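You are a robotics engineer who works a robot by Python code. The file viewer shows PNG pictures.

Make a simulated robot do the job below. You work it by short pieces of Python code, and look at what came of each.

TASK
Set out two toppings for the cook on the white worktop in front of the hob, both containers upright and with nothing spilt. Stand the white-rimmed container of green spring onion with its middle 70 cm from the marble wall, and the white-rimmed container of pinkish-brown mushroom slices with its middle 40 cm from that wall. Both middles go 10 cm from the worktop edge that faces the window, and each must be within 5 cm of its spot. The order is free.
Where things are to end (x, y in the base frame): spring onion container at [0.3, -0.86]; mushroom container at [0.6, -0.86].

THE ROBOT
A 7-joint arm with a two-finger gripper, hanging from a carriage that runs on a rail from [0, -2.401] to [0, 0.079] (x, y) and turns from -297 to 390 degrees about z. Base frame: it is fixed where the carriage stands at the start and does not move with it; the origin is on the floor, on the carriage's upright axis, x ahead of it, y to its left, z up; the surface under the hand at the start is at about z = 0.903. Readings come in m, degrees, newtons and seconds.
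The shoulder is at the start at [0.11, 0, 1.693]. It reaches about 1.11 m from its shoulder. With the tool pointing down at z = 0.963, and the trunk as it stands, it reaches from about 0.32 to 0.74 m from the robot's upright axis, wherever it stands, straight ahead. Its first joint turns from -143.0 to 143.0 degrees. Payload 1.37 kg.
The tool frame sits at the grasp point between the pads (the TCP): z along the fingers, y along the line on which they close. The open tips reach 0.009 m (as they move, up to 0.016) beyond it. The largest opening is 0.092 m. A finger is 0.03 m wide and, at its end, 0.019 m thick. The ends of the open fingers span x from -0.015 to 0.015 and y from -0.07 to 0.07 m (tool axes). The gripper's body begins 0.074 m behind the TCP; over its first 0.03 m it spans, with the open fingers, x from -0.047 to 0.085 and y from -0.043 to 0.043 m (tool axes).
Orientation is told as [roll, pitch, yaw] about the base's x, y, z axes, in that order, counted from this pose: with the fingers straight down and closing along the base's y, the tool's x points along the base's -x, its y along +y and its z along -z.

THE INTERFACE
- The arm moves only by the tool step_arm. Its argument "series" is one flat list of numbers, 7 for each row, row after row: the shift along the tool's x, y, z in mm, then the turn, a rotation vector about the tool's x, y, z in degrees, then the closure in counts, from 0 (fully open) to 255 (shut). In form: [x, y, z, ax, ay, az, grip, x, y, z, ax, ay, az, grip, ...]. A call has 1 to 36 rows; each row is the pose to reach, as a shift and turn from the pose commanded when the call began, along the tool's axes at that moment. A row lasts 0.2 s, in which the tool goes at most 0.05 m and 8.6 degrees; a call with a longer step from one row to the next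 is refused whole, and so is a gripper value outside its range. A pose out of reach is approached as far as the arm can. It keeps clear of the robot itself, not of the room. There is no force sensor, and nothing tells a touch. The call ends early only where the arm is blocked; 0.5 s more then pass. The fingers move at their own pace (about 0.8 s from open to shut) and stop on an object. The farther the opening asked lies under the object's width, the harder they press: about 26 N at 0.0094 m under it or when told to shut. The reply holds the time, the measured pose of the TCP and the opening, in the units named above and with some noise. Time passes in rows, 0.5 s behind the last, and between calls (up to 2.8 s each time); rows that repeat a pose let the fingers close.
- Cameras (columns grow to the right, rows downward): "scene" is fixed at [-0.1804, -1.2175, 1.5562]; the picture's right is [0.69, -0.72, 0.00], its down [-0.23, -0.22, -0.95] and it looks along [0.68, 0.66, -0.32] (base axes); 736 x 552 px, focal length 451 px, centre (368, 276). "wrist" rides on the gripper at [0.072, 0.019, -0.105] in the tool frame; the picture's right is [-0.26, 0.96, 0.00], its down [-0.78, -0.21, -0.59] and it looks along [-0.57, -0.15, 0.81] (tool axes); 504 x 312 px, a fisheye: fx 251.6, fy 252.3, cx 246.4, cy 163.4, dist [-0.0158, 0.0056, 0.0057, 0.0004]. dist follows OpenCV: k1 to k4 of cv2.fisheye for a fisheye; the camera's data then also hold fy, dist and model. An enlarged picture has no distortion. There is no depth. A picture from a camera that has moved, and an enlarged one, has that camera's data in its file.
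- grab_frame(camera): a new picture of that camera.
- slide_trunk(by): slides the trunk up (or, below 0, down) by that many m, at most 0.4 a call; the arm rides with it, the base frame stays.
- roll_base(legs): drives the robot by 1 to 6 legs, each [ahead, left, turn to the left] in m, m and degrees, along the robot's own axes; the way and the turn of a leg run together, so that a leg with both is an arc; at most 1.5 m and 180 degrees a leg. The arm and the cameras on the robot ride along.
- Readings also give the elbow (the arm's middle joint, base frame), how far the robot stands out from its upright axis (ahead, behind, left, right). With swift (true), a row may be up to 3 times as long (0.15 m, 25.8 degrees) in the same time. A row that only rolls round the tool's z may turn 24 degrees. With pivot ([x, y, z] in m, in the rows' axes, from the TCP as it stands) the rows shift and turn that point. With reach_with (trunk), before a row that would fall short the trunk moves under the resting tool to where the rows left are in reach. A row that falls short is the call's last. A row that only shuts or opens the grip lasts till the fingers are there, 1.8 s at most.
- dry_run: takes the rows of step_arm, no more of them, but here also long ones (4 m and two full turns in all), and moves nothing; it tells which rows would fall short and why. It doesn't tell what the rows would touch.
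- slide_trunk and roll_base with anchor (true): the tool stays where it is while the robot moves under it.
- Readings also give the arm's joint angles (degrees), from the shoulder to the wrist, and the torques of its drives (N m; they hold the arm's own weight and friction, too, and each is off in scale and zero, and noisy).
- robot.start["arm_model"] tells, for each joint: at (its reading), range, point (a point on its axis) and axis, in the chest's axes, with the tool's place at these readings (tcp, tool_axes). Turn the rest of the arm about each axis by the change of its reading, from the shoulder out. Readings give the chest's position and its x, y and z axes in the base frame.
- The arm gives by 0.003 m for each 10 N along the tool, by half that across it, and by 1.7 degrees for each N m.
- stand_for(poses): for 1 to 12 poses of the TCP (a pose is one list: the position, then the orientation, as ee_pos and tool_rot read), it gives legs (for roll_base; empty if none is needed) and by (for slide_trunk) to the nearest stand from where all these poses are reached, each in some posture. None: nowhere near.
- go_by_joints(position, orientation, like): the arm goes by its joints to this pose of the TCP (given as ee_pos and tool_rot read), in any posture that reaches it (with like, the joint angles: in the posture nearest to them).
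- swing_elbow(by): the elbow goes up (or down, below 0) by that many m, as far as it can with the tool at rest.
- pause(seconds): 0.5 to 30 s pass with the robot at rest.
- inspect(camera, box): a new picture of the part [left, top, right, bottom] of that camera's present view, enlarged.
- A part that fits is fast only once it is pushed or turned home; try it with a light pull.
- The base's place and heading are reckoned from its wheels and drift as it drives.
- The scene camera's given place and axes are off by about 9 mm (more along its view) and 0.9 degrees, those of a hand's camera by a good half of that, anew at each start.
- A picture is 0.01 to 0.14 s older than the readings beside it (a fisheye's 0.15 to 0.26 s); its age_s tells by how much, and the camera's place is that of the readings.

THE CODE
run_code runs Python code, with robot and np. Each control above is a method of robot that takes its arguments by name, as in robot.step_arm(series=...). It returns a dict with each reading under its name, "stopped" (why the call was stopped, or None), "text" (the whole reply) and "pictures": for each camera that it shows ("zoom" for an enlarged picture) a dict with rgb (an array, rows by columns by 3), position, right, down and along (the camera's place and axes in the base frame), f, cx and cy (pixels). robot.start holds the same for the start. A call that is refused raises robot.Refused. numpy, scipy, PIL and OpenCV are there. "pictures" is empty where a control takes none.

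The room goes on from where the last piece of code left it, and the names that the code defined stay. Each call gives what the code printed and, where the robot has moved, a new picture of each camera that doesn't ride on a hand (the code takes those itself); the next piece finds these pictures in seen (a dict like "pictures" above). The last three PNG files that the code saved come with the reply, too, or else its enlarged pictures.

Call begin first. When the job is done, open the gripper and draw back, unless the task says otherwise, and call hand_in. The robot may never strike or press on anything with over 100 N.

Request:
begin()

```text
The code runs in /workdir/runs/start0.
time: 0.0
ee_pos: [0.2494, -0.616, 1.0001]
tool_rot: [0.0, 0.0, 0.1]
grip_width: 0.0919
joint angles: [47.2, 19.8, 18.9, 3.6, 18.5, -26.7, -84.3]
joint torques: [-0.18, 19.02, 5.22, 5.73, -0.18, -0.12, 0.19]
elbow: [0.2273, -0.4044, 1.3361]
trunk travel left (down, up): [-0.525, 0.056]
robot x, y, heading: [0.003, -0.002, -0.1]
stands out: [0.333, 0.14, 0.109, 0.687]
chest position: [-0.0005, -0.0, 1.6077]
chest axes: [[1.0, 0.0, 0.0], [0.0, 1.0, 0.0], [0.0, 0.0, 1.0]]
at 0 s; pictures: scene
```

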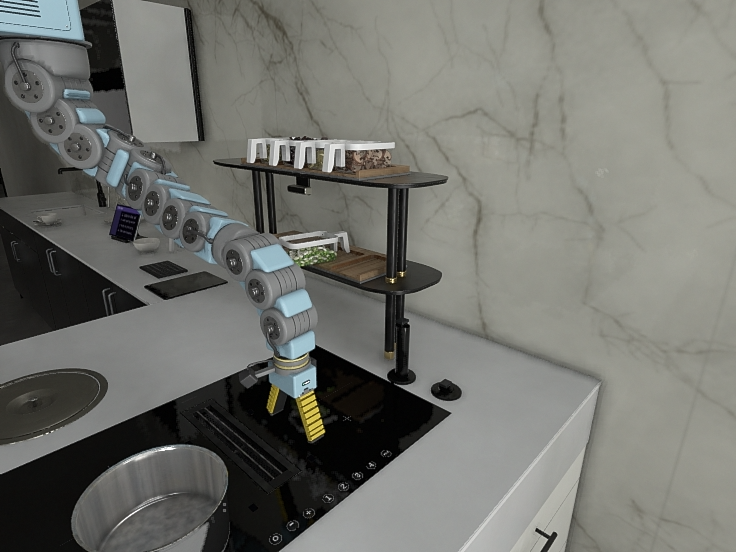

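```python
import json
print(robot.start.keys())
for k,v in robot.start.items():
    if k!='pictures': print(k, v)
for k,v in robot.start['pictures'].items():
    print(k,{a:b for a,b in v.items() if a!='rgb'})
r=robot.inspect(camera='scene',box=[200,100,460,295])
r=robot.grab_frame(camera='wrist')
from PIL import Image
Image.fromarray(r['pictures']['wrist']['rgb']).save('w.png')
print({a:b for a,b in r['pictures']['wrist'].items() if a!='rgb'})
r=robot.inspect(camera='scene',box=[230,115,420,200])
Image.fromarray(r['pictures']['zoom']['rgb']).save('z1.png')
r=robot.inspect(camera='scene',box=[250,210,420,300])
Image.fromarray(r['pictures']['zoom']['rgb']).save('z2.png')
```

```text
dict_keys(['stopped', 'text', 'time', 'ee_pos', 'tool_rot', 'grip_width', 'joint angles', 'joint torques', 'elbow', 'trunk travel left (down, up)', 'robot x, y, heading', 'stands out', 'chest position', 'chest axes', 'pictures', 'arm_model'])
stopped None
text time: 0.0
ee_pos: [0.2494, -0.616, 1.0001]
tool_rot: [0.0, 0.0, 0.1]
grip_width: 0.0919
joint angles: [47.2, 19.8, 18.9, 3.6, 18.5, -26.7, -84.3]
joint torques: [-0.18, 19.02, 5.22, 5.73, -0.18, -0.12, 0.19]
elbow: [0.2273, -0.4044, 1.3361]
trunk travel left (down, up): [-0.525, 0.056]
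robot x, y, heading: [0.003, -0.002, -0.1]
stands out: [0.333, 0.14, 0.109, 0.687]
chest position: [-0.0005, -0.0, 1.6077]
chest axes: [[1.0, 0.0, 0.0], [0.0, 1.0, 0.0], [0.0, 0.0, 1.0]]
time 0.0
ee_pos [0.2494, -0.616, 1.0001]
tool_rot [0.0, 0.0, 0.1]
grip_width 0.0919
joint angles [47.2, 19.8, 18.9, 3.6, 18.5, -26.7, -84.3]
joint torques [-0.18, 19.02, 5.22, 5.73, -0.18, -0.12, 0.19]
elbow [0.2273, -0.4044, 1.3361]
trunk travel left (down, up) [-0.525, 0.056]
robot x, y, heading [0.003, -0.002, -0.1]
stands out [0.333, 0.14, 0.109, 0.687]
chest position [-0.0005, -0.0, 1.6077]
chest axes [[1.0, 0.0, 0.0], [0.0, 1.0, 0.0], [0.0, 0.0, 1.0]]
arm_model {'at': [47.18, 19.78, 18.91, 3.64, 18.47, -26.68, -84.3], 'range': [[-141.0, 141.0], [-24.0, 37.0], [-36.0, 36.0], [-17.0, 37.0], [-164.0, 164.0], [-39.0, 39.0], [-172.0, 172.0]], 'point': [[0.11, 0.0, 0.085], [0.1552, -0.0488, -0.1167], [0.2166, -0.1475, -0.1843], [0.2288, -0.405, -0.2711], [0.2355, -0.4718, -0.2829], [0.2501, -0.6164, -0.3952], [0.25, -0.6164, -0.4552]], 'axis': [[0.0, 0.0, -1.0], [-2.2004, -2.0392, 0.0], [-0.693, 0.7478, -1.7206], [-3.7519, -0.5997, 1.2505], [0.0988, -0.9799, -0.1736], [-2.9848, -0.3012, 0.0021], [-0.0008, 0.0004, -1.0]], 'slides': [False, False, False, False, False, False, False], 'tcp': [0.2499, -0.6163, -0.6082], 'tool_axes': [[-1.0, -0.0011, 0.0007], [-0.0011, 1.0, 0.0004], [-0.0008, 0.0004, -1.0]]}
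scene {'position': array([-0.1804, -1.2175,  1.5562]), 'right': array([ 0.6919, -0.722 ,  0.    ]), 'down': array([-0.2315, -0.2219, -0.9472]), 'along': array([ 0.6838,  0.6554, -0.3207]), 'f': 450.8, 'cx': 368.0, 'cy': 276.0, 'age_s': 0.048}
wrist {'position': array([ 0.1778, -0.5971,  1.1045]), 'right': array([0.2608, 0.9654, 0.0015]), 'down': array([ 0.7802, -0.2117,  0.5885]), 'along': array([ 0.5685, -0.1524, -0.8085]), 'f': 251.6, 'cx': 246.4, 'cy': 163.4, 'fy': 252.3, 'dist': array([-0.0158,  0.0056,  0.0057,  0.0004]), 'model': 'fisheye', 'age_s': 0.201}
{'position': array([ 0.1778, -0.5971,  1.1045]), 'right': array([0.2608, 0.9654, 0.0015]), 'down': array([ 0.7802, -0.2117,  0.5885]), 'along': array([ 0.5685, -0.1524, -0.8085]), 'f': 251.6, 'cx': 246.4, 'cy': 163.4, 'fy': 252.3, 'dist': array([-0.0158,  0.0056,  0.0057,  0.0004]), 'model': 'fisheye', 'age_s': 0.201}
at 0 s; pictures: w.png, z1.png, z2.png
```

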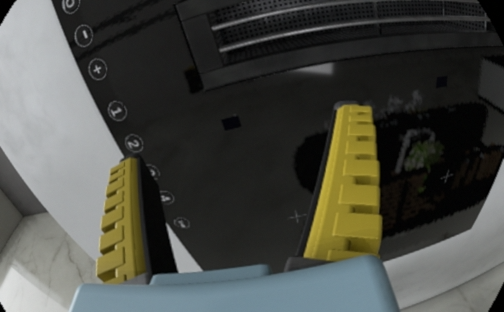

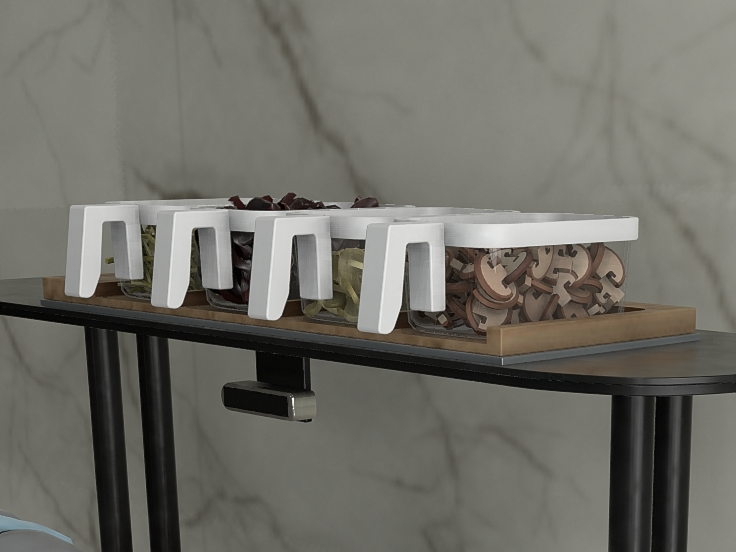

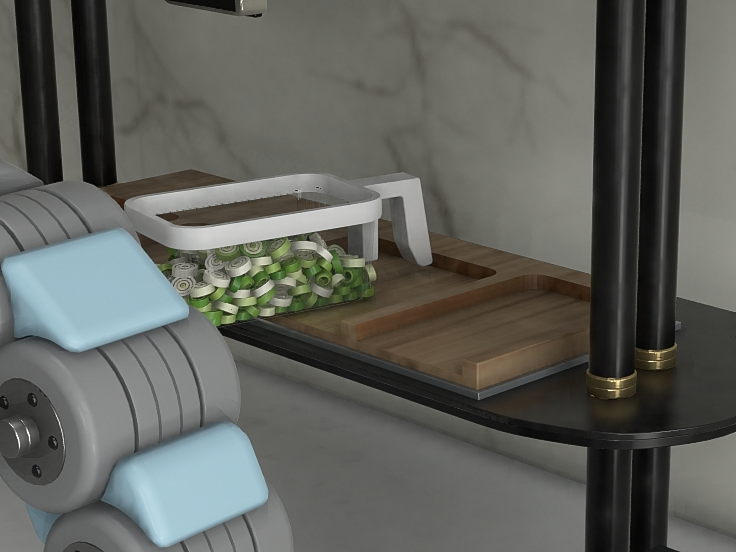

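```python
import cv2
from scipy.spatial.transform import Rotation as Rot
np.set_printoptions(precision=4,suppress=True)
def ray(p,u,v):
    if p.get('model')=='fisheye':
        K=np.array([[p['f'],0,p['cx']],[0,p['fy'],p['cy']],[0,0,1.]])
        x,y=cv2.fisheye.undistortPoints(np.array([[[u,v]]],float),K,np.array(p['dist'],float))[0,0]
    else:
        x=(u-p['cx'])/p['f']; y=(v-p['cy'])/p.get('fy',p['f'])
    d=np.array(p['right'])*x+np.array(p['down'])*y+np.array(p['along'])
    return np.array(p['position']),d/np.linalg.norm(d)
def hit(p,u,v,val,ax=2):
    o,d=ray(p,u,v); return o+d*(val-o[ax])/d[ax]
def proj(p,X):
    X=np.atleast_2d(X)-np.array(p['position'])
    c=np.stack([X@p['right'],X@p['down'],X@p['along']],1)
    if p.get('model')=='fisheye':
        r=np.hypot(c[:,0],c[:,1]); th=np.arctan2(r,c[:,2]); k=p['dist']
        td=th*(1+k[0]*th**2+k[1]*th**4+k[2]*th**6+k[3]*th**8)
        return np.stack([p['cx']+p['f']*td*c[:,0]/r,p['cy']+p['fy']*td*c[:,1]/r],1)
    return np.stack([p['cx']+p['f']*c[:,0]/c[:,2],p['cy']+p.get('fy',p['f'])*c[:,1]/c[:,2]],1)
def tri(*obs):
    A=np.zeros((3,3));b=np.zeros(3);rs=[]
    for p,u,v in obs:
        o,d=ray(p,u,v);M=np.eye(3)-np.outer(d,d);A+=M;b+=M@o;rs.append((o,M))
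    X=np.linalg.solve(A,b)
    return X,[round(float(np.linalg.norm(M@(X-o))),4) for o,M in rs]
S0=robot.start['pictures']['scene']
for n,(u,v) in dict(post=(390,357),corner=(601,381),edge=(460,550),hobcorner=(451,412),hob2=(280,551),tap=(402,378),knob=(446,391),potbase=(160,560),far=(0,345),far2=(148,305),hobfar=(318,346)).items():
    print(n,hit(S0,u,v,0.9))
for i,b in enumerate([[0,0,368,276],[0,276,368,552],[300,250,668,526]]):
    r=robot.inspect(camera='scene',box=b)
    Image.fromarray(r['pictures']['zoom']['rgb']).save(f'z{i}.png')
```

```text
post [ 0.7232 -0.4418  0.9   ]
corner [ 1.0167 -0.938   0.9   ]
edge [ 0.3205 -0.9443  0.9   ]
hobcorner [ 0.6218 -0.7246  0.9   ]
hob2 [ 0.1172 -0.7348  0.9   ]
tap [ 0.658 -0.542  0.9  ]
knob [ 0.6883 -0.6645  0.9   ]
potbase [-0.024  -0.6104  0.9   ]
far [-0.0627  0.4887  0.9   ]
far2 [0.3892 0.4907 0.9   ]
hobfar [ 0.6208 -0.2341  0.9   ]
at 0 s; pictures: z0.png, z1.png, z2.png
```

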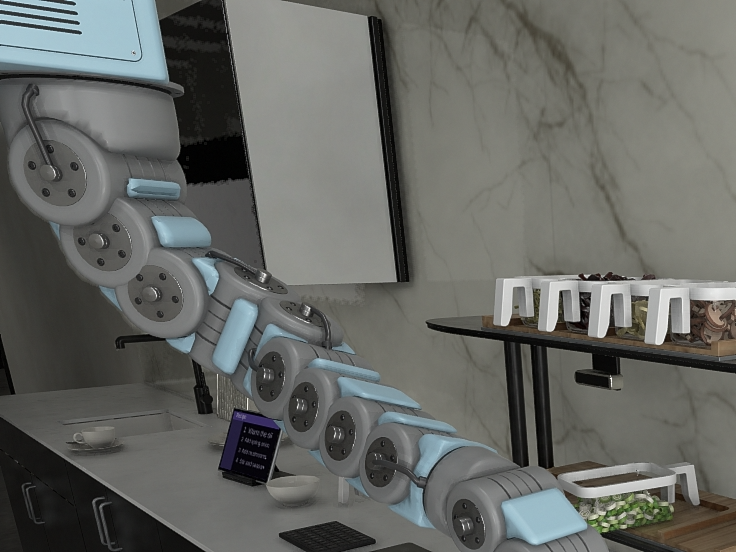

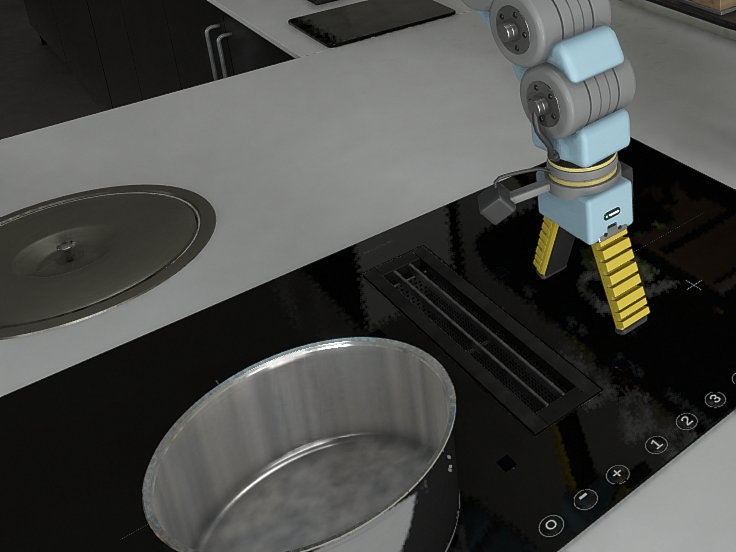

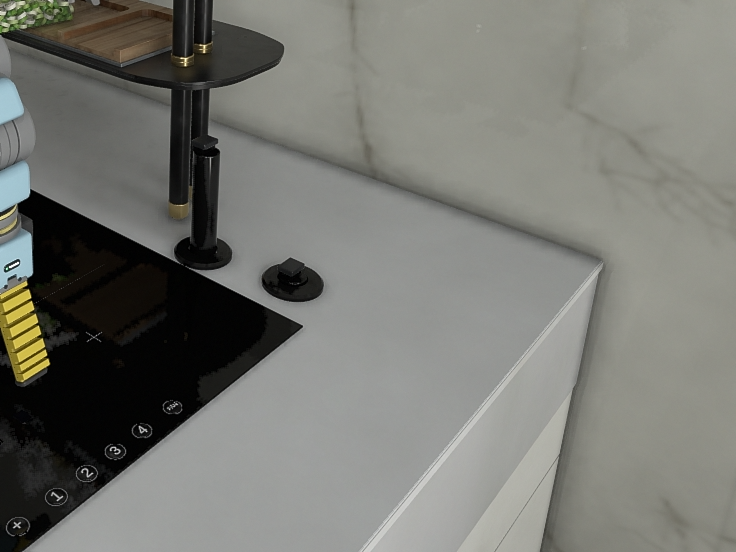

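```python
for n,(u,v) in dict(lowring=(391,282),uptop=(393,188)).items():
    print(n,hit(S0,u,v,0.7232,0))
def zp(box,u,v,W=736,H=552):
    # approx mapping of zoomed px to scene px
    cx=(box[0]+box[2])/2; cy=(box[1]+box[3])/2
    s=max((box[2]-box[0])/W,(box[3]-box[1])/H)
    return cx+(u-W/2)*s, cy+(v-H/2)*s
Z1=robot.inspect(camera='scene',box=[230,115,420,200])['pictures']['zoom']
Z2=robot.inspect(camera='scene',box=[250,210,420,300])['pictures']['zoom']
print({a:b for a,b in Z1.items() if a!='rgb'})
zl=hit(S0,391,282,0.7232,0)[2]
for n,(u,v) in dict(traycorner=(478,400),traybackcorner=(680,330),conbot=(372,300),conbot2=(215,328),handlebot=(424,266)).items():
    print(n,hit(Z2,u,v,zl),hit(Z2,u,v,zl+0.02))
for z in (1.40,1.41,1.42):
  for n,(u,v) in dict(traycorner=(502,366),trayback=(697,340),trayfar=(42,305)).items():
    print(n,hit(Z1,u,v,z))
AM=robot.start['arm_model']
def fk(q,chest=np.zeros(3),head=0):
    R=np.eye(3);t=np.zeros(3);pts=[]
    for i in range(7):
        p=np.array(AM['point'][i]);a=np.array(AM['axis'][i])
        pts.append(R@p+t)
        Ri=Rot.from_rotvec(a*np.radians(q[i]-AM['at'][i])).as_matrix()
        t=t+R@(p-Ri@p);R=R@Ri
    H=Rot.from_euler('z',head,degrees=True).as_matrix()
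    pts.append(R@np.array(AM['tcp'])+t)
    return np.array(pts)@H.T+chest, H@R@np.array(AM['tool_axes']).T
print(fk([0]*7))
```

```text
lowring [ 0.7232 -0.4406  1.1356]
uptop [ 0.7232 -0.4419  1.3963]
{'position': array([-0.1804, -1.2175,  1.5562]), 'right': array([ 0.6919, -0.722 ,  0.    ]), 'down': array([-0.2315, -0.2219, -0.9472]), 'along': array([ 0.6838,  0.6554, -0.3207]), 'f': 1746.1, 'cx': 534.6, 'cy': 735.0, 'age_s': 0.048}
traycorner [ 0.6542 -0.3884  1.1356] [ 0.6145 -0.4278  1.1556]
traybackcorner [ 0.8589 -0.3881  1.1356] [ 0.8095 -0.4276  1.1556]
conbot [ 0.7572 -0.1749  1.1356] [ 0.7126 -0.2245  1.1556]
conbot2 [ 0.6328 -0.1454  1.1356] [ 0.5941 -0.1964  1.1556]
handlebot [ 0.8489 -0.1354  1.1356] [ 0.8    -0.1869  1.1556]
traycorner [ 0.7524 -0.2899  1.4   ]
trayback [ 0.9945 -0.2805  1.4   ]
trayfar [0.7943 0.4148 1.4   ]
traycorner [ 0.6927 -0.3493  1.41  ]
trayback [ 0.9193 -0.3404  1.41  ]
trayfar [0.7319 0.3103 1.41  ]
traycorner [ 0.633  -0.4087  1.42  ]
trayback [ 0.8441 -0.4004  1.42  ]
trayfar [0.6695 0.2058 1.42  ]
(array([[ 0.11  ,  0.    ,  0.085 ],
       [ 0.1765, -0.    , -0.1167],
       [ 0.1766, -0.0221, -0.2493],
       [ 0.2025, -0.0221, -0.5201],
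       [ 0.2025, -0.0222, -0.5883],
       [ 0.1171, -0.0221, -0.7509],
       [ 0.1171, -0.0222, -0.8109],
       [ 0.1172, -0.0222, -0.9639]]), array([[-1.    , -0.0001,  0.0002],
       [-0.0001,  1.    , -0.0002],
       [-0.0003, -0.0002, -1.    ]]))
at 0 s; pictures: 009_zoom.png, 010_zoom.png
```

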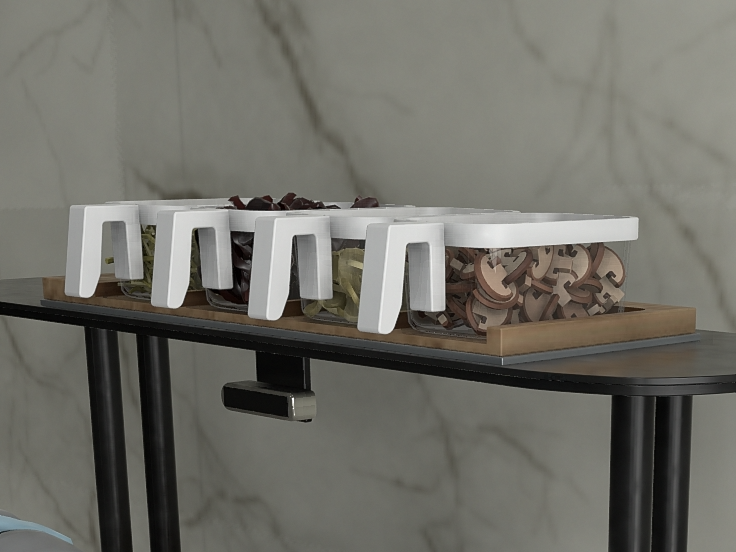

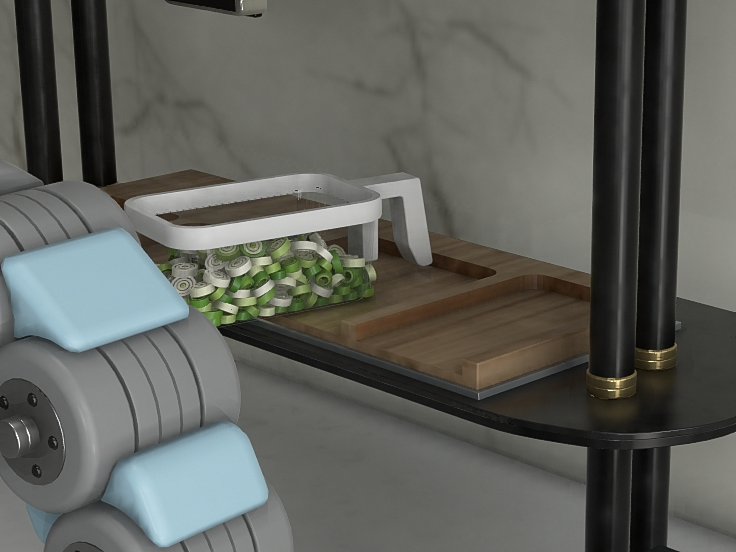

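```python
from scipy.optimize import least_squares
R0=np.diag([-1.,1,-1])
def Rof(rpy): return Rot.from_euler('xyz',rpy,degrees=True).as_matrix()@R0
def rpyof(R): return Rot.from_matrix(R@R0.T).as_euler('xyz',degrees=True)
def Rt(tilt,yaw=0,roll=0):
    t=np.radians(tilt)
    R=np.array([[np.sin(t),0,np.cos(t)],[0,-1,0],[np.cos(t),0,-np.sin(t)]]).T
    return Rot.from_euler('z',yaw,degrees=True).as_matrix()@R@Rot.from_euler('z',roll,degrees=True).as_matrix()
rng=np.array(AM['range'])
def ik(p,R,chest,head,n=25,seed=0,q0=None):
    rs=np.random.RandomState(seed);out=[]
    for i in range(n):
        q=rs.uniform(rng[:,0]*0.8,rng[:,1]*0.8) if q0 is None else np.clip(q0,rng[:,0]+.01,rng[:,1]-.01)
        def f(q):
            P,Rq=fk(q,chest,head)
            mid=(q-rng.mean(1))/(rng[:,1]-rng[:,0])*2
            return np.r_[(P[-1]-p)*100,Rot.from_matrix(Rq@R.T).as_rotvec()*30,0.05*mid**3]
        s=least_squares(f,q,bounds=(rng[:,0],rng[:,1]),max_nfev=60)
        if np.linalg.norm(s.fun[:6])<0.05 and not any(np.abs(s.x-o).max()<15 for o in out): out.append(s.x)
    return out
ST=dict(robot.start); GRIP=0
def upd(r,show=True):
    global ST
    ST=r
    if show:
        print('t',r['time'],'pos',r['ee_pos'],'rot',r['tool_rot'],'w',r['grip_width'],'stop',r['stopped'],'\n  q',r['joint angles'],'tq',r['joint torques'],'elbow',r['elbow'],'chest',r['chest position'],'base',r['robot x, y, heading'])
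    return r
def cur(): return np.array(ST['ee_pos']),Rof(ST['tool_rot'])
ch=np.array(ST['chest position'])
for p,R in [((0.45,-0.3,1.5),Rt(10)),((0.62,-0.32,1.47),Rt(10)),((0.62,-0.32,1.47),Rt(45)),((0.64,-0.14,1.2),Rt(10)),((0.64,-0.14,1.2),Rt(40)),((0.45,-0.14,1.25),Rt(10)),((0.45,-0.4,1.25),Rt(20))]:
    print(p,R[:,2])
    for q in ik(np.array(p),R,ch,0,n=10): print('   ',q.round(0),fk(q,ch)[0][3])
```

```text
(0.45, -0.3, 1.5) [ 0.9848  0.     -0.1736]
    [  39.   16.   24.   33. -105.   25.   18.] [ 0.219  -0.3747  1.3035]
(0.62, -0.32, 1.47) [ 0.9848  0.     -0.1736]
    [  20.   15.   21.   25. -120.   21.   -4.] [ 0.3379 -0.301   1.2726]
    [ 64.  15. -23.  32.  21. -39. 154.] [ 0.4004 -0.2125  1.2859]
    [  37.   18.   23.   32.   76.  -26. -163.] [ 0.2495 -0.3826  1.3315]
(0.62, -0.32, 1.47) [ 0.7071  0.     -0.7071]
    [   7.   21.   26.   20. -125.   34.  -12.] [ 0.4244 -0.2768  1.3826]
(0.64, -0.14, 1.2) [ 0.9848  0.     -0.1736]
    [   7.    2.    7.   25. -153.    8.  -11.] [ 0.2278 -0.1068  1.1011]
    [ 40.   1. -15.  32.  27. -25. 133.] [0.2698 0.009  1.1247]
    [  -6.   -1.   28.   33.    3.  -17. -125.] [ 0.2068 -0.2381  1.2057]
    [-11.  -3.  36.  22. 164.   3.  90.] [ 0.2203 -0.263   1.2734]
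(0.64, -0.14, 1.2) [ 0.766   0.     -0.6428]
    [  -7.    4.   24.   25. -142.   20.   15.] [ 0.2908 -0.2027  1.1886]
    [ 35.   7. -29.  34. -30. -36. 123.] [0.3808 0.0661 1.2428]
    [   6.    8.   28.   34.   52.  -30. -147.] [ 0.2883 -0.266   1.2414]
    [ 43.   4. -27.  23. 160.  22. -47.] [0.3598 0.0394 1.2159]
(0.45, -0.14, 1.25) [ 0.9848  0.     -0.1736]
    [  19.   -5.   15.   33. -151.   10.    1.] [ 0.0513 -0.1443  1.1294]
(0.45, -0.4, 1.25) [ 0.9397  0.     -0.342 ]
    [  40.    5.   19.   26. -101.   18.  -36.] [ 0.1225 -0.2614  1.1644]
    [ 62.   9.  20.  29.  91. -25. 154.] [ 0.0543 -0.3123  1.2019]
    [-131.  -16.  -21.  -17.  -87.  -27.  126.] [ 0.0924 -0.2266  1.2473]
at 0 s; pictures: none, as the robot has not moved
```

```python
def rows_to(wps,grip=None,v=0.025,w=4.0,start=None,ease=True):
    g=GRIP if grip is None else grip
    p0,Rc=cur() if start is None else start
    pa,Ra=p0,Rc; poses=[]
    for pb,Rb in wps:
        pb=np.array(pb,float)
        rv=Rot.from_matrix(Ra.T@Rb).as_rotvec()
        n=max(1,int(np.ceil(max(np.linalg.norm(pb-pa)/v,np.degrees(np.linalg.norm(rv))/w))))
        if ease and n>=2:
            n+=2
            sp=np.ones(n); sp[0]=sp[-1]=0.33; 
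            if n>=4: sp[1]=sp[-2]=0.67
            ss=np.cumsum(sp)/sp.sum()
        else: ss=np.arange(1,n+1)/n
        for s in ss: poses.append((pa+(pb-pa)*s,Ra@Rot.from_rotvec(rv*s).as_matrix()))
        pa,Ra=pb,Rb
    return poses,g
def ser(poses,g,p0,Rc):
    out=[]
    for p,R in poses:
        out+=list(Rc.T@(p-p0)*1000)+list(np.degrees(Rot.from_matrix(Rc.T@R).as_rotvec()))+[int(g)]
    return [float(round(x,3)) for x in out]
CMD=None
def cmdpose():
    if CMD is not None:
        p,R=cur()
        if np.linalg.norm(p-CMD[0])<0.008 and np.degrees(Rot.from_matrix(R.T@CMD[1]).magnitude())<2.5: return CMD
    return cur()
def move(wps,grip=None,v=0.025,w=4.0,show=True,**kw):
    global CMD,GRIP
    st=cmdpose()
    poses,g=rows_to(wps,grip,v,w,st); GRIP=g
    while poses:
        c,poses=poses[:36],poses[36:]
        r=robot.step_arm(series=ser(c,g,*st),**kw); upd(r,show and not poses)
        st=c[-1]; CMD=st
        if r['stopped'] or np.linalg.norm(np.array(r['ee_pos'])-st[0])>0.01:
            print('SHORT/STOP',r['text']); CMD=None; return r
    return r
def dry(wps,v=0.05,w=8):
    st=cmdpose(); poses,g=rows_to(wps,None,v,w,st,ease=False)
    if len(poses)>36: poses=[(np.array(p,float),R) for p,R in wps]
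    r=robot.dry_run(series=ser(poses,g,*st)); print(r['text']); return r
def gj(p,R,like=None):
    global CMD
    kw={} if like is None else dict(like=[float(x) for x in like])
    r=robot.go_by_joints(position=[float(x) for x in p],orientation=[float(x) for x in rpyof(R)],**kw); CMD=None
    return upd(r)
PIC={}
def snap(name,scale=2):
    p=robot.grab_frame(camera='wrist')['pictures']['wrist']; PIC[name]=p
    Image.fromarray(p['rgb']).resize((504*scale,312*scale),Image.LANCZOS).save(name+'.png'); return p
def zoom(name,cam,box):
    p=robot.inspect(camera=cam,box=[int(b) for b in box])['pictures']['zoom']; PIC[name]=p
    Image.fromarray(p['rgb']).save(name+'.png'); return p
p,R=cur()
move([((0.25,-0.6,1.2),R)],v=0.04)
for q in ik(np.array((0.36,-0.45,1.4)),Rt(15),np.array(ST['chest position']),0,n=15): print(q.round(0))
```

```text
t 2.1 pos [0.2517, -0.601, 1.1995] rot [0.0, 0.1, 0.1] w 0.0916 stop None 
  q [35.8, 17.2, 33.1, 13.3, 40.3, -39.5, -74.5] tq [0.75, 14.18, 7.16, 6.86, -0.06, -0.04, 0.19] elbow [0.1933, -0.3822, 1.4174] chest [-0.0005, -0.0, 1.6077] base [0.003, -0.002, -0.1]
[ 56.  12.  20.  27. -89.  24. -24.]
[ 74.  16.  22.  28. 112. -28. 158.]
[-121.  -21.  -24.  -15.  -78.  -32.  129.]
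[-60. -19.  27. -14.  46.  32. -58.]
at 2 s; pictures: scene
```

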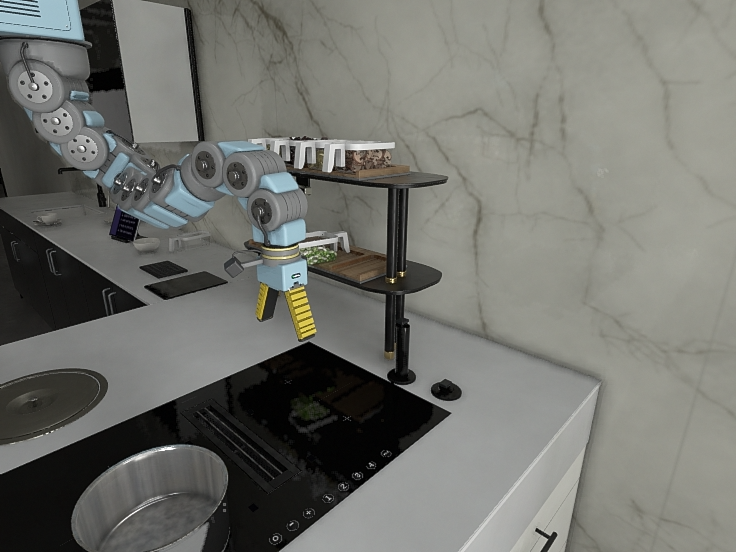

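```python
q1=np.array([56,12,20,27,-89,24,-24.]); q0=np.array(ST['joint angles'])
for s in np.linspace(0,1,7): 
    P,_=fk(q0+(q1-q0)*s,ch); print(P[[3,5,7]].ravel())
gj((0.36,-0.45,1.4),Rt(15),q1)
snap('a')
```

```text
[ 0.1724 -0.3781  1.3611  0.238  -0.6126  1.3963  0.238  -0.6127  1.1833]
[ 0.1619 -0.3791  1.3397  0.219  -0.6121  1.3944  0.1809 -0.7486  1.2355]
[ 0.1509 -0.3778  1.3179  0.2013 -0.6034  1.402   0.1673 -0.812   1.3751]
[ 0.1396 -0.374   1.2959  0.1862 -0.584   1.4154  0.218  -0.7702  1.5139]
[ 0.1284 -0.3677  1.2739  0.1738 -0.5521  1.4304  0.3019 -0.6539  1.5669]
[ 0.1176 -0.359   1.2523  0.1634 -0.5082  1.4426  0.3636 -0.5317  1.5113]
[ 0.1076 -0.3479  1.2311  0.1544 -0.4541  1.4481  0.3603 -0.4547  1.3936]
Traceback (most recent call last):
  File "code6", line 5, in <module>
    gj((0.36,-0.45,1.4),Rt(15),q1)
    ~~^^^^^^^^^^^^^^^^^^^^^^^^^^^^
  File "code5", line 48, in gj
    r=robot.go_by_joints(position=[float(x) for x in p],orientation=[float(x) for x in rpyof(R)],**kw); CMD=None
Refused: it found no way there; nothing moved
at 2 s; pictures: scene
```

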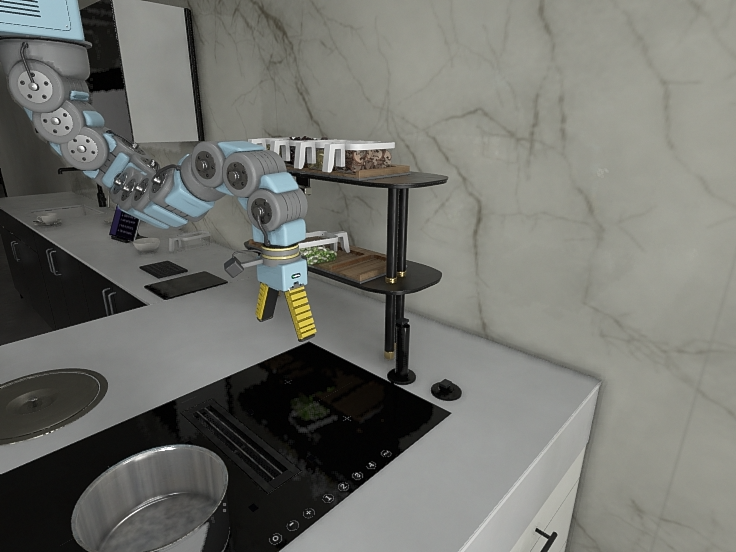

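```python
for s in (0.33,0.66,1.0):
    q=q0+(q1-q0)*s
    P,R=fk(q,ch)
    gj(P[-1],R,q)
snap('a')
```

```text
t 9.8 pos [0.1684, -0.8119, 1.3733] rot [-81.8, 5.4, -8.7] w 0.0916 stop None 
  q [-55.3, -11.5, 35.3, -13.0, 98.7, -8.9, -69.0] tq [-0.9, -13.71, 12.0, -2.61, -0.54, 0.82, 0.17] elbow [0.2036, -0.35, 1.3528] chest [-0.0005, -0.0, 1.6072] base [0.003, -0.002, -0.1]
Traceback (most recent call last):
  File "code7", line 5, in <module>
    gj(P[-1],R,q)
    ~~^^^^^^^^^^^
  File "code5", line 48, in gj
    r=robot.go_by_joints(position=[float(x) for x in p],orientation=[float(x) for x in rpyof(R)],**kw); CMD=None
Refused: it found no way there; nothing moved
at 10 s; pictures: scene
```

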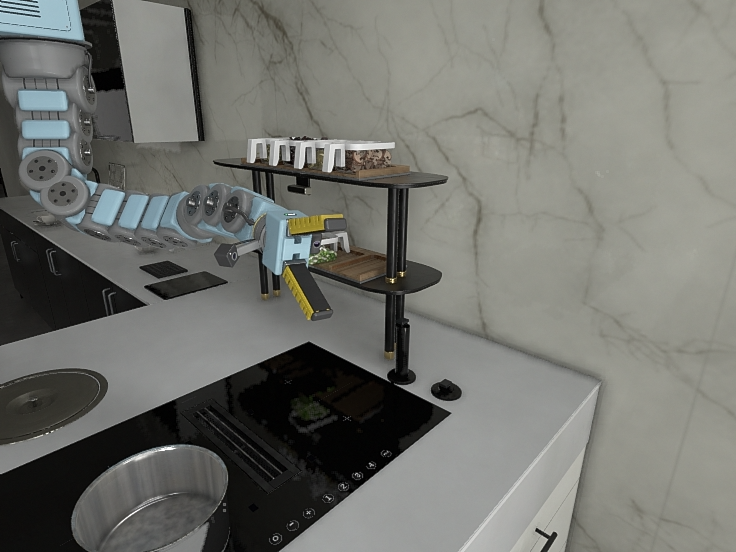

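```python
DATA=[([47.18,19.78,18.91,3.64,18.47,-26.68,-84.3],[0.2499,-0.6163,-0.6082],[0.2278,-0.4044,1.3361-1.6077]),
([35.8,17.2,33.1,13.3,40.3,-39.5,-74.5],np.array([0.2517,-0.601,1.1995])-ch,np.array([0.1933,-0.3822,1.4174])-ch),
([-55.3,-11.5,35.3,-13.0,98.7,-8.9,-69.0],np.array([0.1684,-0.8119,1.3733])-ch,np.array([0.2036,-0.35,1.3528])-ch)]
# zero-config axes
def axes0():
    R=np.eye(3);out=[]
    for i in range(7):
        a=np.array(AM['axis'][i]); out.append(R@a)
        R=R@Rot.from_rotvec(a*np.radians(-AM['at'][i])).as_matrix()
    return np.array(out)
AX=axes0().round(1); print(AX)
NS=[1,3,2,4,1,3,1]
def rax(a,t):
    K=np.array([[0,-a[2],a[1]],[a[2],0,-a[0]],[-a[1],a[0],0]]);return np.eye(3)+np.sin(t)*K+(1-np.cos(t))*K@K
def chain(q,L):
    d1,l2,d2,l3,d3,l4,d4,l6,d6=L
    steps=[(0,0),(1,d1),(1,l2),(1,l2),(2,d2),(2,l3),(3,d3),(3,l4),(3,l4),(3,l4),(4,d4/2),(5,d4/2),(5,l6),(5,l6),(6,d6-0.153)]
    p=np.array([0.11,0,0.085]);R=np.eye(3);P=[];J=[]
    for j,d in steps:
        p=p+R@np.array([0,0,-d]);P.append(p);J.append(j)
        R=R@rax(AX[j]/NS[j],np.radians(q[j]))
    P.append(p+R@np.array([0,0,-0.153]));J.append(7)
    return np.array(P),np.array(J),R@R0
def res(L):
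    r=[]
    for q,t,e in DATA:
        P,J,R=chain(q,L); r+=list(P[-1]-t)
    P,J,R=chain(AM['at'],L)
    for j in (1,2,3,5): r+=list(P[J==j].mean(0)-AM['point'][j])
    return np.array(r)
s=least_squares(res,[.14,.07,.07,.06,.07,.06,.12,.06,.16]);LL=s.x;print(LL,np.abs(s.fun).max())
for q,t,e in DATA:
    P,J,R=chain(q,LL);print(P[J==3],e,rpyof(R))
```

```text
[[ 0.  0. -1.]
 [ 0. -3.  0.]
 [-2. -0. -0.]
 [ 0. -4.  0.]
 [ 0. -0. -1.]
 [ 0. -3.  0.]
 [ 0. -0. -1.]]
[ 0.0536  0.1163  0.0709 -0.0068  0.0509  0.1312  0.0435  0.0381  0.2149] 0.049469926881626325
[[ 0.227  -0.1689 -0.221 ]
 [ 0.2314 -0.2918 -0.2666]
 [ 0.2388 -0.4171 -0.3047]
 [ 0.249  -0.5443 -0.3352]] [0.2278, -0.4044, -0.27159999999999984] [0.035  0.0455 0.0678]
[[ 0.2206 -0.1326 -0.2289]
 [ 0.2002 -0.2619 -0.2372]
 [ 0.1971 -0.392  -0.2206]
 [ 0.2114 -0.5158 -0.1799]] [ 0.1938 -0.3822 -0.1903] [-0.0135 -0.0044  0.1104]
[[ 0.0807 -0.1198 -0.2573]
 [ 0.1522 -0.2282 -0.2756]
 [ 0.2041 -0.3487 -0.2753]
 [ 0.2335 -0.4751 -0.2565]] [ 0.2041 -0.35   -0.2549] [-82.1822   5.3382  -8.7735]
at 10 s; pictures: none, as the robot has not moved
```

```python
def chain(q,L):
    d1,l2,d2,l3,d3,l4,d4,l6,d6,x1,x2,x3,x4,x5,x6=L
    steps=[(0,0,0),(1,d1,x1),(1,l2,0),(1,l2,0),(2,d2,x2),(2,l3,0),(3,d3,x3),(3,l4,0),(3,l4,0),(3,l4,0),(4,d4/2,x4),(5,d4/2,x5),(5,l6,0),(5,l6,0),(6,d6-0.153,x6)]
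    p=np.array([0.11,0,0.085]);R=np.eye(3);P=[];J=[]
    for j,d,x in steps:
        p=p+R@np.array([x,0,-d]);P.append(p);J.append(j)
        R=R@rax(AX[j]/NS[j],np.radians(q[j]))
    P.append(p+R@np.array([0,0,-0.153]));J.append(7)
    return np.array(P),np.array(J),R@R0
P,J,R=chain(AM['at'],np.r_[LL,np.zeros(6)])
def res(L):
    r=[]
    for q,t,e in DATA:
        P,J,R=chain(q,L); r+=list(P[-1]-t)
    P,J,R=chain(AM['at'],L)
    for j in (1,2,3,5): r+=list((P[J==j].mean(0)-AM['point'][j])*0.02)
    r+=list(0.01*(L-Lp))
    return np.array(r)
Lp=np.array([.12,.08,.08,.07,.08,.07,.12,.06,.21,0,0,0,0,0,0])
s=least_squares(res,Lp);print(s.x,s.fun)
for q,t,e in DATA:
    P,J,R=chain(q,s.x);print(P[J==3],e)
P,J,R=chain(AM['at'],s.x)
for j in range(7): print(j,P[J==j].mean(0),AM['point'][j])
print(robot.grab_frame(camera='scene').keys())
```

```text
[ 0.1091  0.0481  0.0769  0.0962  0.0572  0.0683  0.1187  0.0852  0.1687
  0.0111 -0.0085 -0.0246  0.0112  0.0006 -0.0127] [ 0.0001 -0.     -0.     -0.0001  0.      0.      0.      0.     -0.
 -0.0005  0.0005  0.001  -0.0002  0.0004  0.0002 -0.0002  0.002  -0.0001
 -0.0001  0.0007  0.0005 -0.0001 -0.0003 -0.      0.0003 -0.0002 -0.
 -0.      0.0003 -0.0004  0.0001 -0.0001 -0.0002  0.0001  0.     -0.0001]
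[[ 0.2139 -0.2096 -0.2435]
 [ 0.2163 -0.2736 -0.2672]
 [ 0.2201 -0.3389 -0.287 ]
 [ 0.2254 -0.4052 -0.3029]] [0.2278, -0.4044, -0.27159999999999984]
[[ 0.1893 -0.1865 -0.2477]
 [ 0.1787 -0.2538 -0.2521]
 [ 0.1771 -0.3216 -0.2434]
 [ 0.1846 -0.3861 -0.2222]] [ 0.1938 -0.3822 -0.1903]
[[ 0.1185 -0.1801 -0.2404]
 [ 0.1558 -0.2366 -0.2499]
 [ 0.1828 -0.2993 -0.2498]
 [ 0.1981 -0.3652 -0.24  ]] [ 0.2041 -0.35   -0.2549]
0 [0.11  0.    0.085] [0.11, 0.0, 0.085]
1 [ 0.1319 -0.0236 -0.0666] [0.1552, -0.0488, -0.1167]
2 [ 0.2066 -0.1272 -0.1761] [0.2166, -0.1475, -0.1843]
3 [ 0.2189 -0.3068 -0.2752] [0.2288, -0.405, -0.2711]
4 [ 0.235  -0.4648 -0.3028] [0.2355, -0.4718, -0.2829]
5 [ 0.2467 -0.581  -0.3718] [0.2501, -0.6164, -0.3952]
6 [ 0.2502 -0.6164 -0.4552] [0.25, -0.6164, -0.4552]
dict_keys(['stopped', 'text', 'taken', 'pictures'])
at 10 s; pictures: none, as the robot has not moved
```

```python
print(proj(S0,np.array(AM['point'])+ch))
def res(L):
    r=[]
    for q,t,e in DATA:
        P,J,R=chain(q,L); r+=list(P[-1]-t)+list(P[J==3][-1]-e)
    P,J,R=chain(AM['at'],L)
    for j in (1,2,3,5): r+=list((P[J==j][-1]-AM['point'][j]))
    r+=list(0.003*(L-Lp))
    return np.array(r)
s=least_squares(res,Lp);print(s.x,s.fun);LL=s.x
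P,J,R=chain(AM['at'],s.x);print(proj(S0,P+ch).round())
```

```text
[[ 46.8699  55.1609]
 [ 96.4837 153.9166]
 [146.7284 185.6464]
 [212.7729 241.8211]
 [234.4193 253.4045]
 [290.9236 328.3098]
 [292.6934 358.4389]]
[ 0.0827  0.0704  0.068   0.0687  0.069   0.0679  0.1244  0.0706  0.2108
 -0.0033  0.002   0.0002  0.0006  0.0018  0.0018] [ 0.0003 -0.0008  0.0017  0.001  -0.0009  0.0005  0.0001  0.0004 -0.0005
 -0.0023 -0.0024 -0.001  -0.0016 -0.001   0.     -0.0008  0.0026  0.0014
 -0.0008  0.0008 -0.0016 -0.     -0.0002 -0.0001  0.     -0.0003 -0.
  0.0001  0.001  -0.0004 -0.0001 -0.     -0.     -0.     -0.     -0.
  0.      0.      0.     -0.      0.      0.      0.      0.      0.    ]
[[ 47.  55.]
 [ 54.  97.]
 [ 71. 129.]
 [ 96. 155.]
 [125. 170.]
 [147. 186.]
 [161. 201.]
 [176. 216.]
 [194. 229.]
 [213. 242.]
 [233. 252.]
 [254. 263.]
 [276. 291.]
 [291. 328.]
 [293. 358.]
 [297. 429.]]
at 10 s; pictures: none, as the robot has not moved
```

```python
def fk(q,chest=np.zeros(3),head=0):
    P,J,R=chain(q,LL)
    H=Rot.from_euler('z',head,degrees=True).as_matrix()
    return P@H.T+chest,H@R
for p,R in [(cur()),((0.36,-0.45,1.4),Rt(15)),((0.45,-0.3,1.5),Rt(10)),((0.62,-0.32,1.47),Rt(10)),((0.64,-0.14,1.2),Rt(10)),((0.45,-0.14,1.25),Rt(10))]:
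    print(p,R[:,2])
    for q in ik(np.array(p),R,ch,0,n=10): print('   ',q.round(0),fk(q,ch)[0][9])
```

```text
[ 0.1684 -0.8119  1.3733] [-0.163  -0.9764 -0.142 ]
    [ 64.  13.  15.  20. -16. -16. -60.] [ 0.1533 -0.3697  1.3093]
    [102.  13. -21.  19. 128.  12.  99.] [ 0.2156 -0.3574  1.3255]
(0.36, -0.45, 1.4) [ 0.9659  0.     -0.2588]
    [ 84.  10.  22.  28. -63.  27. -40.] [-0.0032 -0.3133  1.3302]
    [ 84.  10.  21.  28. 115. -28. 140.] [-0.     -0.3115  1.325 ]
(0.45, -0.3, 1.5) [ 0.9848  0.     -0.1736]
(0.62, -0.32, 1.47) [ 0.9848  0.     -0.1736]
    [  50.   11.   21.   32. -101.   21.   -3.] [ 0.2091 -0.3122  1.3574]
    [ 57.   9.  -2.  33.  52. -31. 163.] [ 0.2904 -0.2536  1.3104]
(0.64, -0.14, 1.2) [ 0.9848  0.     -0.1736]
    [  19.   -3.   19.   31. -145.    9.    5.] [ 0.1735 -0.1479  1.1922]
    [ 35.  -3. -13.  31.  36. -20. 123.] [0.2361 0.01   1.1718]
    [  12.   -4.   29.   30.   16.   -7. -139.] [ 0.1721 -0.1874  1.2281]
(0.45, -0.14, 1.25) [ 0.9848  0.     -0.1736]
at 10 s; pictures: none, as the robot has not moved
```

```python
qa=np.array(ST['joint angles'])
for qb in (np.array([64,13,15,20,-16,-16,-60.]),np.array([84,10,22,28,-63,27,-40.])):
  print(qb)
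  for s in np.linspace(0,1,9):
    P,R=fk(qa+(qb-qa)*s,ch);print(round(s,2),P[-1],P[9],'maxx',P[:,0].max().round(2),'minz',P[:,2].min().round(2))
```

```text
[ 64.  13.  15.  20. -16. -16. -60.]
0.0 [ 0.1668 -0.8129  1.3733] [ 0.2028 -0.3474  1.3542] maxx 0.21 minz 1.34
0.12 [ 0.0448 -0.7671  1.1576] [ 0.1447 -0.3313  1.2867] maxx 0.14 minz 1.16
0.25 [-0.0123 -0.665   0.9774] [ 0.112  -0.2968  1.2294] maxx 0.11 minz 0.98
0.38 [ 0.0133 -0.5617  0.8522] [ 0.109  -0.2608  1.188 ] maxx 0.12 minz 0.85
0.5 [ 0.1039 -0.5088  0.7968] [ 0.1297 -0.2399  1.1672] maxx 0.16 minz 0.8
0.62 [ 0.2136 -0.5345  0.8222] [ 0.1598 -0.2443  1.1696] maxx 0.23 minz 0.82
0.75 [ 0.2841 -0.63    0.9339] [ 0.1814 -0.2746  1.1955] maxx 0.28 minz 0.93
0.88 [ 0.2688 -0.7464  1.1257] [ 0.1795 -0.3211  1.2427] maxx 0.27 minz 1.13
1.0 [ 0.1582 -0.8093  1.3721] [ 0.1471 -0.3672  1.3069] maxx 0.2 minz 1.29
[ 84.  10.  22.  28. -63.  27. -40.]
0.0 [ 0.1668 -0.8129  1.3733] [ 0.2028 -0.3474  1.3542] maxx 0.21 minz 1.34
0.12 [ 0.0932 -0.8015  1.2212] [ 0.1373 -0.3349  1.2934] maxx 0.14 minz 1.22
0.25 [ 0.1056 -0.7517  1.0795] [ 0.0955 -0.3045  1.2435] maxx 0.11 minz 1.08
0.38 [ 0.1997 -0.684   1.0046] [ 0.0802 -0.2735  1.2099] maxx 0.2 minz 1.0
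0.5 [ 0.3276 -0.6242  1.0419] [ 0.0828 -0.257   1.196 ] maxx 0.33 minz 1.04
0.62 [ 0.4194 -0.573   1.1728] [ 0.0878 -0.2613  1.2032] maxx 0.42 minz 1.15
0.75 [ 0.4439 -0.5127  1.317 ] [ 0.0792 -0.2814  1.2307] maxx 0.44 minz 1.23
0.88 [ 0.4201 -0.4567  1.397 ] [ 0.0478 -0.3038  1.275 ] maxx 0.42 minz 1.27
1.0 [ 0.359  -0.4512  1.4049] [-0.0051 -0.3119  1.331 ] maxx 0.36 minz 1.3
at 10 s; pictures: none, as the robot has not moved
```

```python
W=[qa,[-30,-7,34,-7,85,-6,-69],[0,0,34,0,60,-4,-65],[30,7,31,8,30,-6,-60],[55,11,25,16,0,-6,-55],[70,11,22,22,-35,6,-48],[80,11,22,26,-55,18,-42],[84,10,22,28,-63,27,-40.]]
W=[np.array(w,float) for w in W]
for a,b in zip(W[:-1],W[1:]):
  for s in (0.5,1):
    P,R=fk(a+(b-a)*s,ch);print(s,P[-1],P[9],'maxx',P[:,0].max().round(2),'minz',P[:,2].min().round(2),R[:,2])
```

```text
0.5 [ 0.0885 -0.801   1.2528] [ 0.1552 -0.3397  1.3137] maxx 0.16 minz 1.25 [-0.2263 -0.9369 -0.2663]
1 [ 0.04   -0.7689  1.1447] [ 0.1193 -0.3231  1.2789] maxx 0.12 minz 1.14 [-0.2392 -0.8904 -0.3872]
0.5 [ 0.0422 -0.7237  1.0495] [ 0.1075 -0.3003  1.2512] maxx 0.11 minz 1.05 [-0.198  -0.8389 -0.507 ]
1 [ 0.0815 -0.7104  1.0213] [ 0.1084 -0.2912  1.242 ] maxx 0.11 minz 1.02 [-0.104  -0.8395 -0.5334]
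0.5 [ 0.1344 -0.7121  1.0178] [ 0.117  -0.2939  1.2391] maxx 0.14 minz 1.02 [-0.0218 -0.8326 -0.5534]
1 [ 0.1628 -0.7583  1.1011] [ 0.1195 -0.3153  1.2586] maxx 0.16 minz 1.1 [ 0.0221 -0.8959 -0.4437]
0.5 [ 0.1811 -0.7934  1.2029] [ 0.1135 -0.3312  1.2711] maxx 0.18 minz 1.2 [ 0.0655 -0.9643 -0.2565]
1 [ 0.1624 -0.8149  1.3545] [ 0.0978 -0.3507  1.2969] maxx 0.16 minz 1.29 [ 0.0496 -0.9986  0.0173]
0.5 [ 0.2031 -0.7681  1.4928] [ 0.0759 -0.3491  1.3048] maxx 0.2 minz 1.29 [ 0.2603 -0.8832  0.3901]
1 [ 0.2595 -0.682   1.5728] [ 0.0535 -0.3446  1.3139] maxx 0.26 minz 1.3 [ 0.5319 -0.6423  0.5518]
0.5 [ 0.311  -0.6023  1.579 ] [ 0.0317 -0.3388  1.3249] maxx 0.31 minz 1.3 [ 0.7783 -0.4132  0.4728]
1 [ 0.3452 -0.5364  1.5348] [ 0.0105 -0.3307  1.3357] maxx 0.35 minz 1.3 [ 0.9447 -0.2424  0.2208]
0.5 [ 0.3608 -0.4918  1.4726] [ 0.0024 -0.3215  1.3333] maxx 0.36 minz 1.3 [ 0.9927 -0.1209 -0.0056]
1 [ 0.359  -0.4512  1.4049] [-0.0051 -0.3119  1.331 ] maxx 0.36 minz 1.3 [ 0.9693 -0.0139 -0.2454]
at 10 s; pictures: none, as the robot has not moved
```

```python
def mid(q2,q4,qn,pt):
    def f(x):
        q=np.array([x[0],q2,x[1],q4,x[2],x[3],x[4]]);P,R=fk(q,ch)
        return np.r_[(P[-1]-pt)*30,(q-qn)*np.array([.01,0,.03,0,.02,.03,.02])]
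    s=least_squares(f,qn[[0,2,4,5,6]].clip([-140,-34,-160,-38,-170],[140,33.9,160,38,170]),bounds=([-141,-35,-164,-39,-172],[141,34,164,39,172]))
    x=s.x;return np.array([x[0],q2,x[1],q4,x[2],x[3],x[4]])
W=[qa]
for q2,q4 in [(-7,-7),(-2,-1),(3,5),(7,12),(10,19)]:
    W.append(mid(q2,q4,W[-1],np.array([0.2,-0.76,1.33])))
for a,b in zip(W[:-1],W[1:]):
  print(b.round())
  for s in (0.5,1):
    P,R=fk(a+(b-a)*s,ch);print('  ',s,P[-1],P[9],'maxx',P[:,0].max().round(2),'minz',P[:,2].min().round(2),R[:,2])
```

```text
[-36.  -7.  31.  -7. 101.  12. -69.]
   0.5 [ 0.1836 -0.8107  1.3448] [ 0.1659 -0.3367  1.3035] maxx 0.18 minz 1.3 [ 0.0492 -0.9922  0.1146]
   1 [ 0.2007 -0.7642  1.3299] [ 0.1403 -0.315   1.2573] maxx 0.2 minz 1.23 [ 0.2094 -0.897   0.3893]
[-14.  -2.  34.  -1. 100.  17. -69.]
   0.5 [ 0.1985 -0.7437  1.3015] [ 0.1395 -0.299   1.2447] maxx 0.2 minz 1.2 [ 0.1688 -0.8946  0.4136]
   1 [ 0.1963 -0.7273  1.3149] [ 0.144  -0.2917  1.244 ] maxx 0.2 minz 1.19 [ 0.092  -0.8669  0.4899]
[  9.   3.  34.   5.  91.  15. -69.]
   0.5 [ 0.1973 -0.7309  1.2963] [ 0.1434 -0.2895  1.2427] maxx 0.2 minz 1.19 [ 0.0549 -0.9004  0.4316]
   1 [ 0.1978 -0.7396  1.3217] [ 0.142  -0.2971  1.2525] maxx 0.2 minz 1.21 [ 0.0238 -0.9     0.4351]
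[ 34.   7.  28.  12.  94.  12. -69.]
   0.5 [ 0.1983 -0.7485  1.3008] [ 0.1401 -0.2991  1.2438] maxx 0.2 minz 1.21 [-0.0185 -0.9361  0.3513]
   1 [ 0.2002 -0.7597  1.3305] [ 0.1382 -0.3098  1.2483] maxx 0.21 minz 1.24 [-0.0367 -0.9399  0.3395]
[ 59.  10.  10.  19. 115.  14. -69.]
   0.5 [ 0.2039 -0.7553  1.3039] [ 0.1663 -0.3051  1.2264] maxx 0.24 minz 1.23 [-0.1698 -0.9568  0.236 ]
   1 [ 0.1999 -0.7575  1.3323] [ 0.1956 -0.3129  1.2357] maxx 0.26 minz 1.24 [-0.2655 -0.9542  0.1381]
at 10 s; pictures: none, as the robot has not moved
```

```python
def gq(q):
    q=np.array(q,float)
    b=ST['robot x, y, heading']
    P,R=fk(q,np.array(ST['chest position']),b[2])
    r=gj(P[-1],R,q)
    DATA.append((r['joint angles'],np.array(r['ee_pos'])-r['chest position'],np.array(r['elbow'])-r['chest position'])) if abs(b[2])<1 else None
    return np.abs(np.array(r['joint angles'])-q)
for q in W[1:5]:
    d=gq(q);print(d.round())
    if d[:4].max()>20: break
```

```text
Traceback (most recent call last):
  File "code15", line 10, in <module>
    d=gq(q);print(d.round())
  File "code15", line 6, in gq
    r=gj(P[-1],R,q)
  File "code5", line 48, in gj
    r=robot.go_by_joints(position=[float(x) for x in p],orientation=[float(x) for x in rpyof(R)],**kw); CMD=None
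Refused: it found no way there; nothing moved
at 10 s; pictures: scene
```

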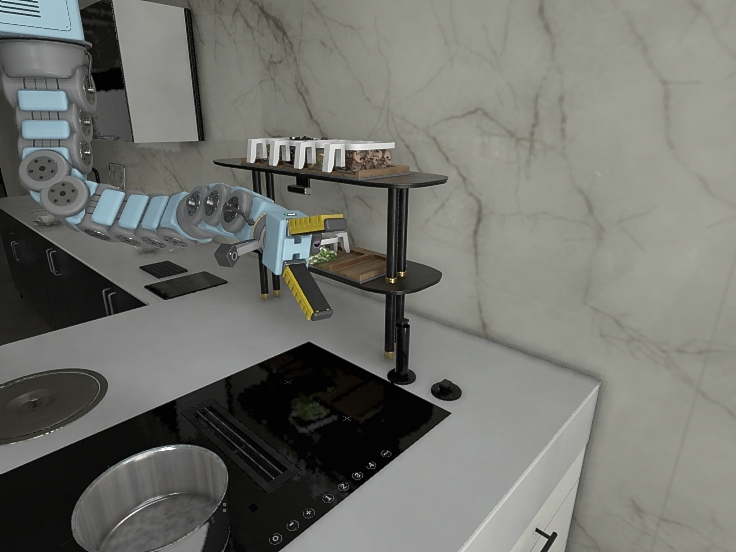

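```python
for q in ([84,10,22,28,-63,27,-40.],[62,12,18,22,-16,-14,-60],[55,11,25,20,20,-14,-60],[45,14,25,14,30,-25,-70]):
    try:
        d=gq(q);print(q,d.round());break
    except robot.Refused as e: print(q,e)
```

```text
[84, 10, 22, 28, -63, 27, -40.0] it found no way there; nothing moved
[62, 12, 18, 22, -16, -14, -60] it found no way there; nothing moved
[55, 11, 25, 20, 20, -14, -60] it found no way there; nothing moved
t 18.0 pos [0.2586, -0.724, 1.1422] rot [-32.1, -4.3, -0.5] w 0.0916 stop None 
  q [42.7, 14.0, 26.6, 13.6, 31.7, -24.9, -70.1] tq [-0.6, 16.27, 8.35, 6.67, -0.28, 0.44, 0.26] elbow [0.1808, -0.373, 1.3315] chest [0.0004, -0.0001, 1.6034] base [0.003, -0.002, -0.1]
[45, 14, 25, 14, 30, -25, -70] [2. 0. 2. 0. 2. 0. 0.]
at 18 s; pictures: scene
```

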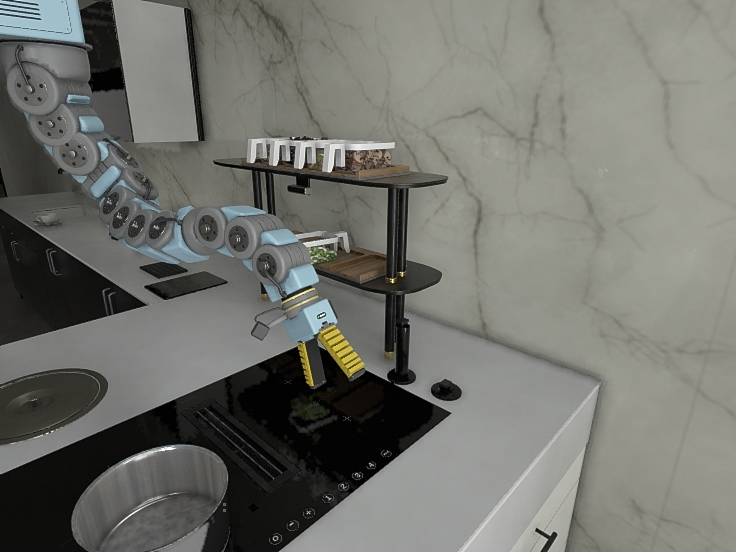

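```python
for q in ([60,11,22,20,-20,-12,-58],[72,10,22,24,-50,12,-48],[84,10,22,28,-63,27,-40.]):
    try:
        d=gq(q);print(q,d.round())
        if d[:4].max()>20: break
    except robot.Refused as e: print(q,e);break
snap('a')
```

```text
t 20.3 pos [0.1348, -0.7951, 1.4099] rot [-95.3, 19.7, -10.5] w 0.0916 stop None 
  q [40.5, 9.0, 36.7, 16.3, -8.8, -11.6, -44.0] tq [0.53, 13.74, 13.2, 3.28, -1.19, 0.62, 0.2] elbow [0.0976, -0.3424, 1.326] chest [-0.0007, -0.0005, 1.5799] base [0.003, -0.002, -0.1]
[60, 11, 22, 20, -20, -12, -58] [20.  2. 15.  4. 11.  0. 14.]
t 22.9 pos [0.3439, -0.6012, 1.5062] rot [-148.2, 62.0, 7.5] w 0.0916 stop None 
  q [70.8, 9.7, 23.4, 24.0, -46.4, 11.6, -49.9] tq [0.46, 16.58, 4.15, 5.72, 1.07, -0.77, 0.13] elbow [0.0444, -0.3284, 1.2835] chest [-0.0005, 0.0001, 1.5786] base [0.003, -0.002, -0.1]
[72, 10, 22, 24, -50, 12, -48] [1. 0. 1. 0. 4. 0. 2.]
t 24.8 pos [0.3597, -0.4517, 1.3763] rot [0.6, 75.9, 179.5] w 0.0916 stop None 
  q [82.5, 9.5, 24.5, 28.0, -59.6, 25.9, -41.5] tq [0.08, 13.92, 2.61, 2.74, 1.45, -1.14, 0.12] elbow [-0.0098, -0.3077, 1.303] chest [-0.0005, -0.0, 1.5791] base [0.003, -0.002, -0.1]
[84, 10, 22, 28, -63, 27, -40.0] [2. 0. 2. 0. 3. 1. 2.]
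at 25 s; pictures: scene, a.png
```

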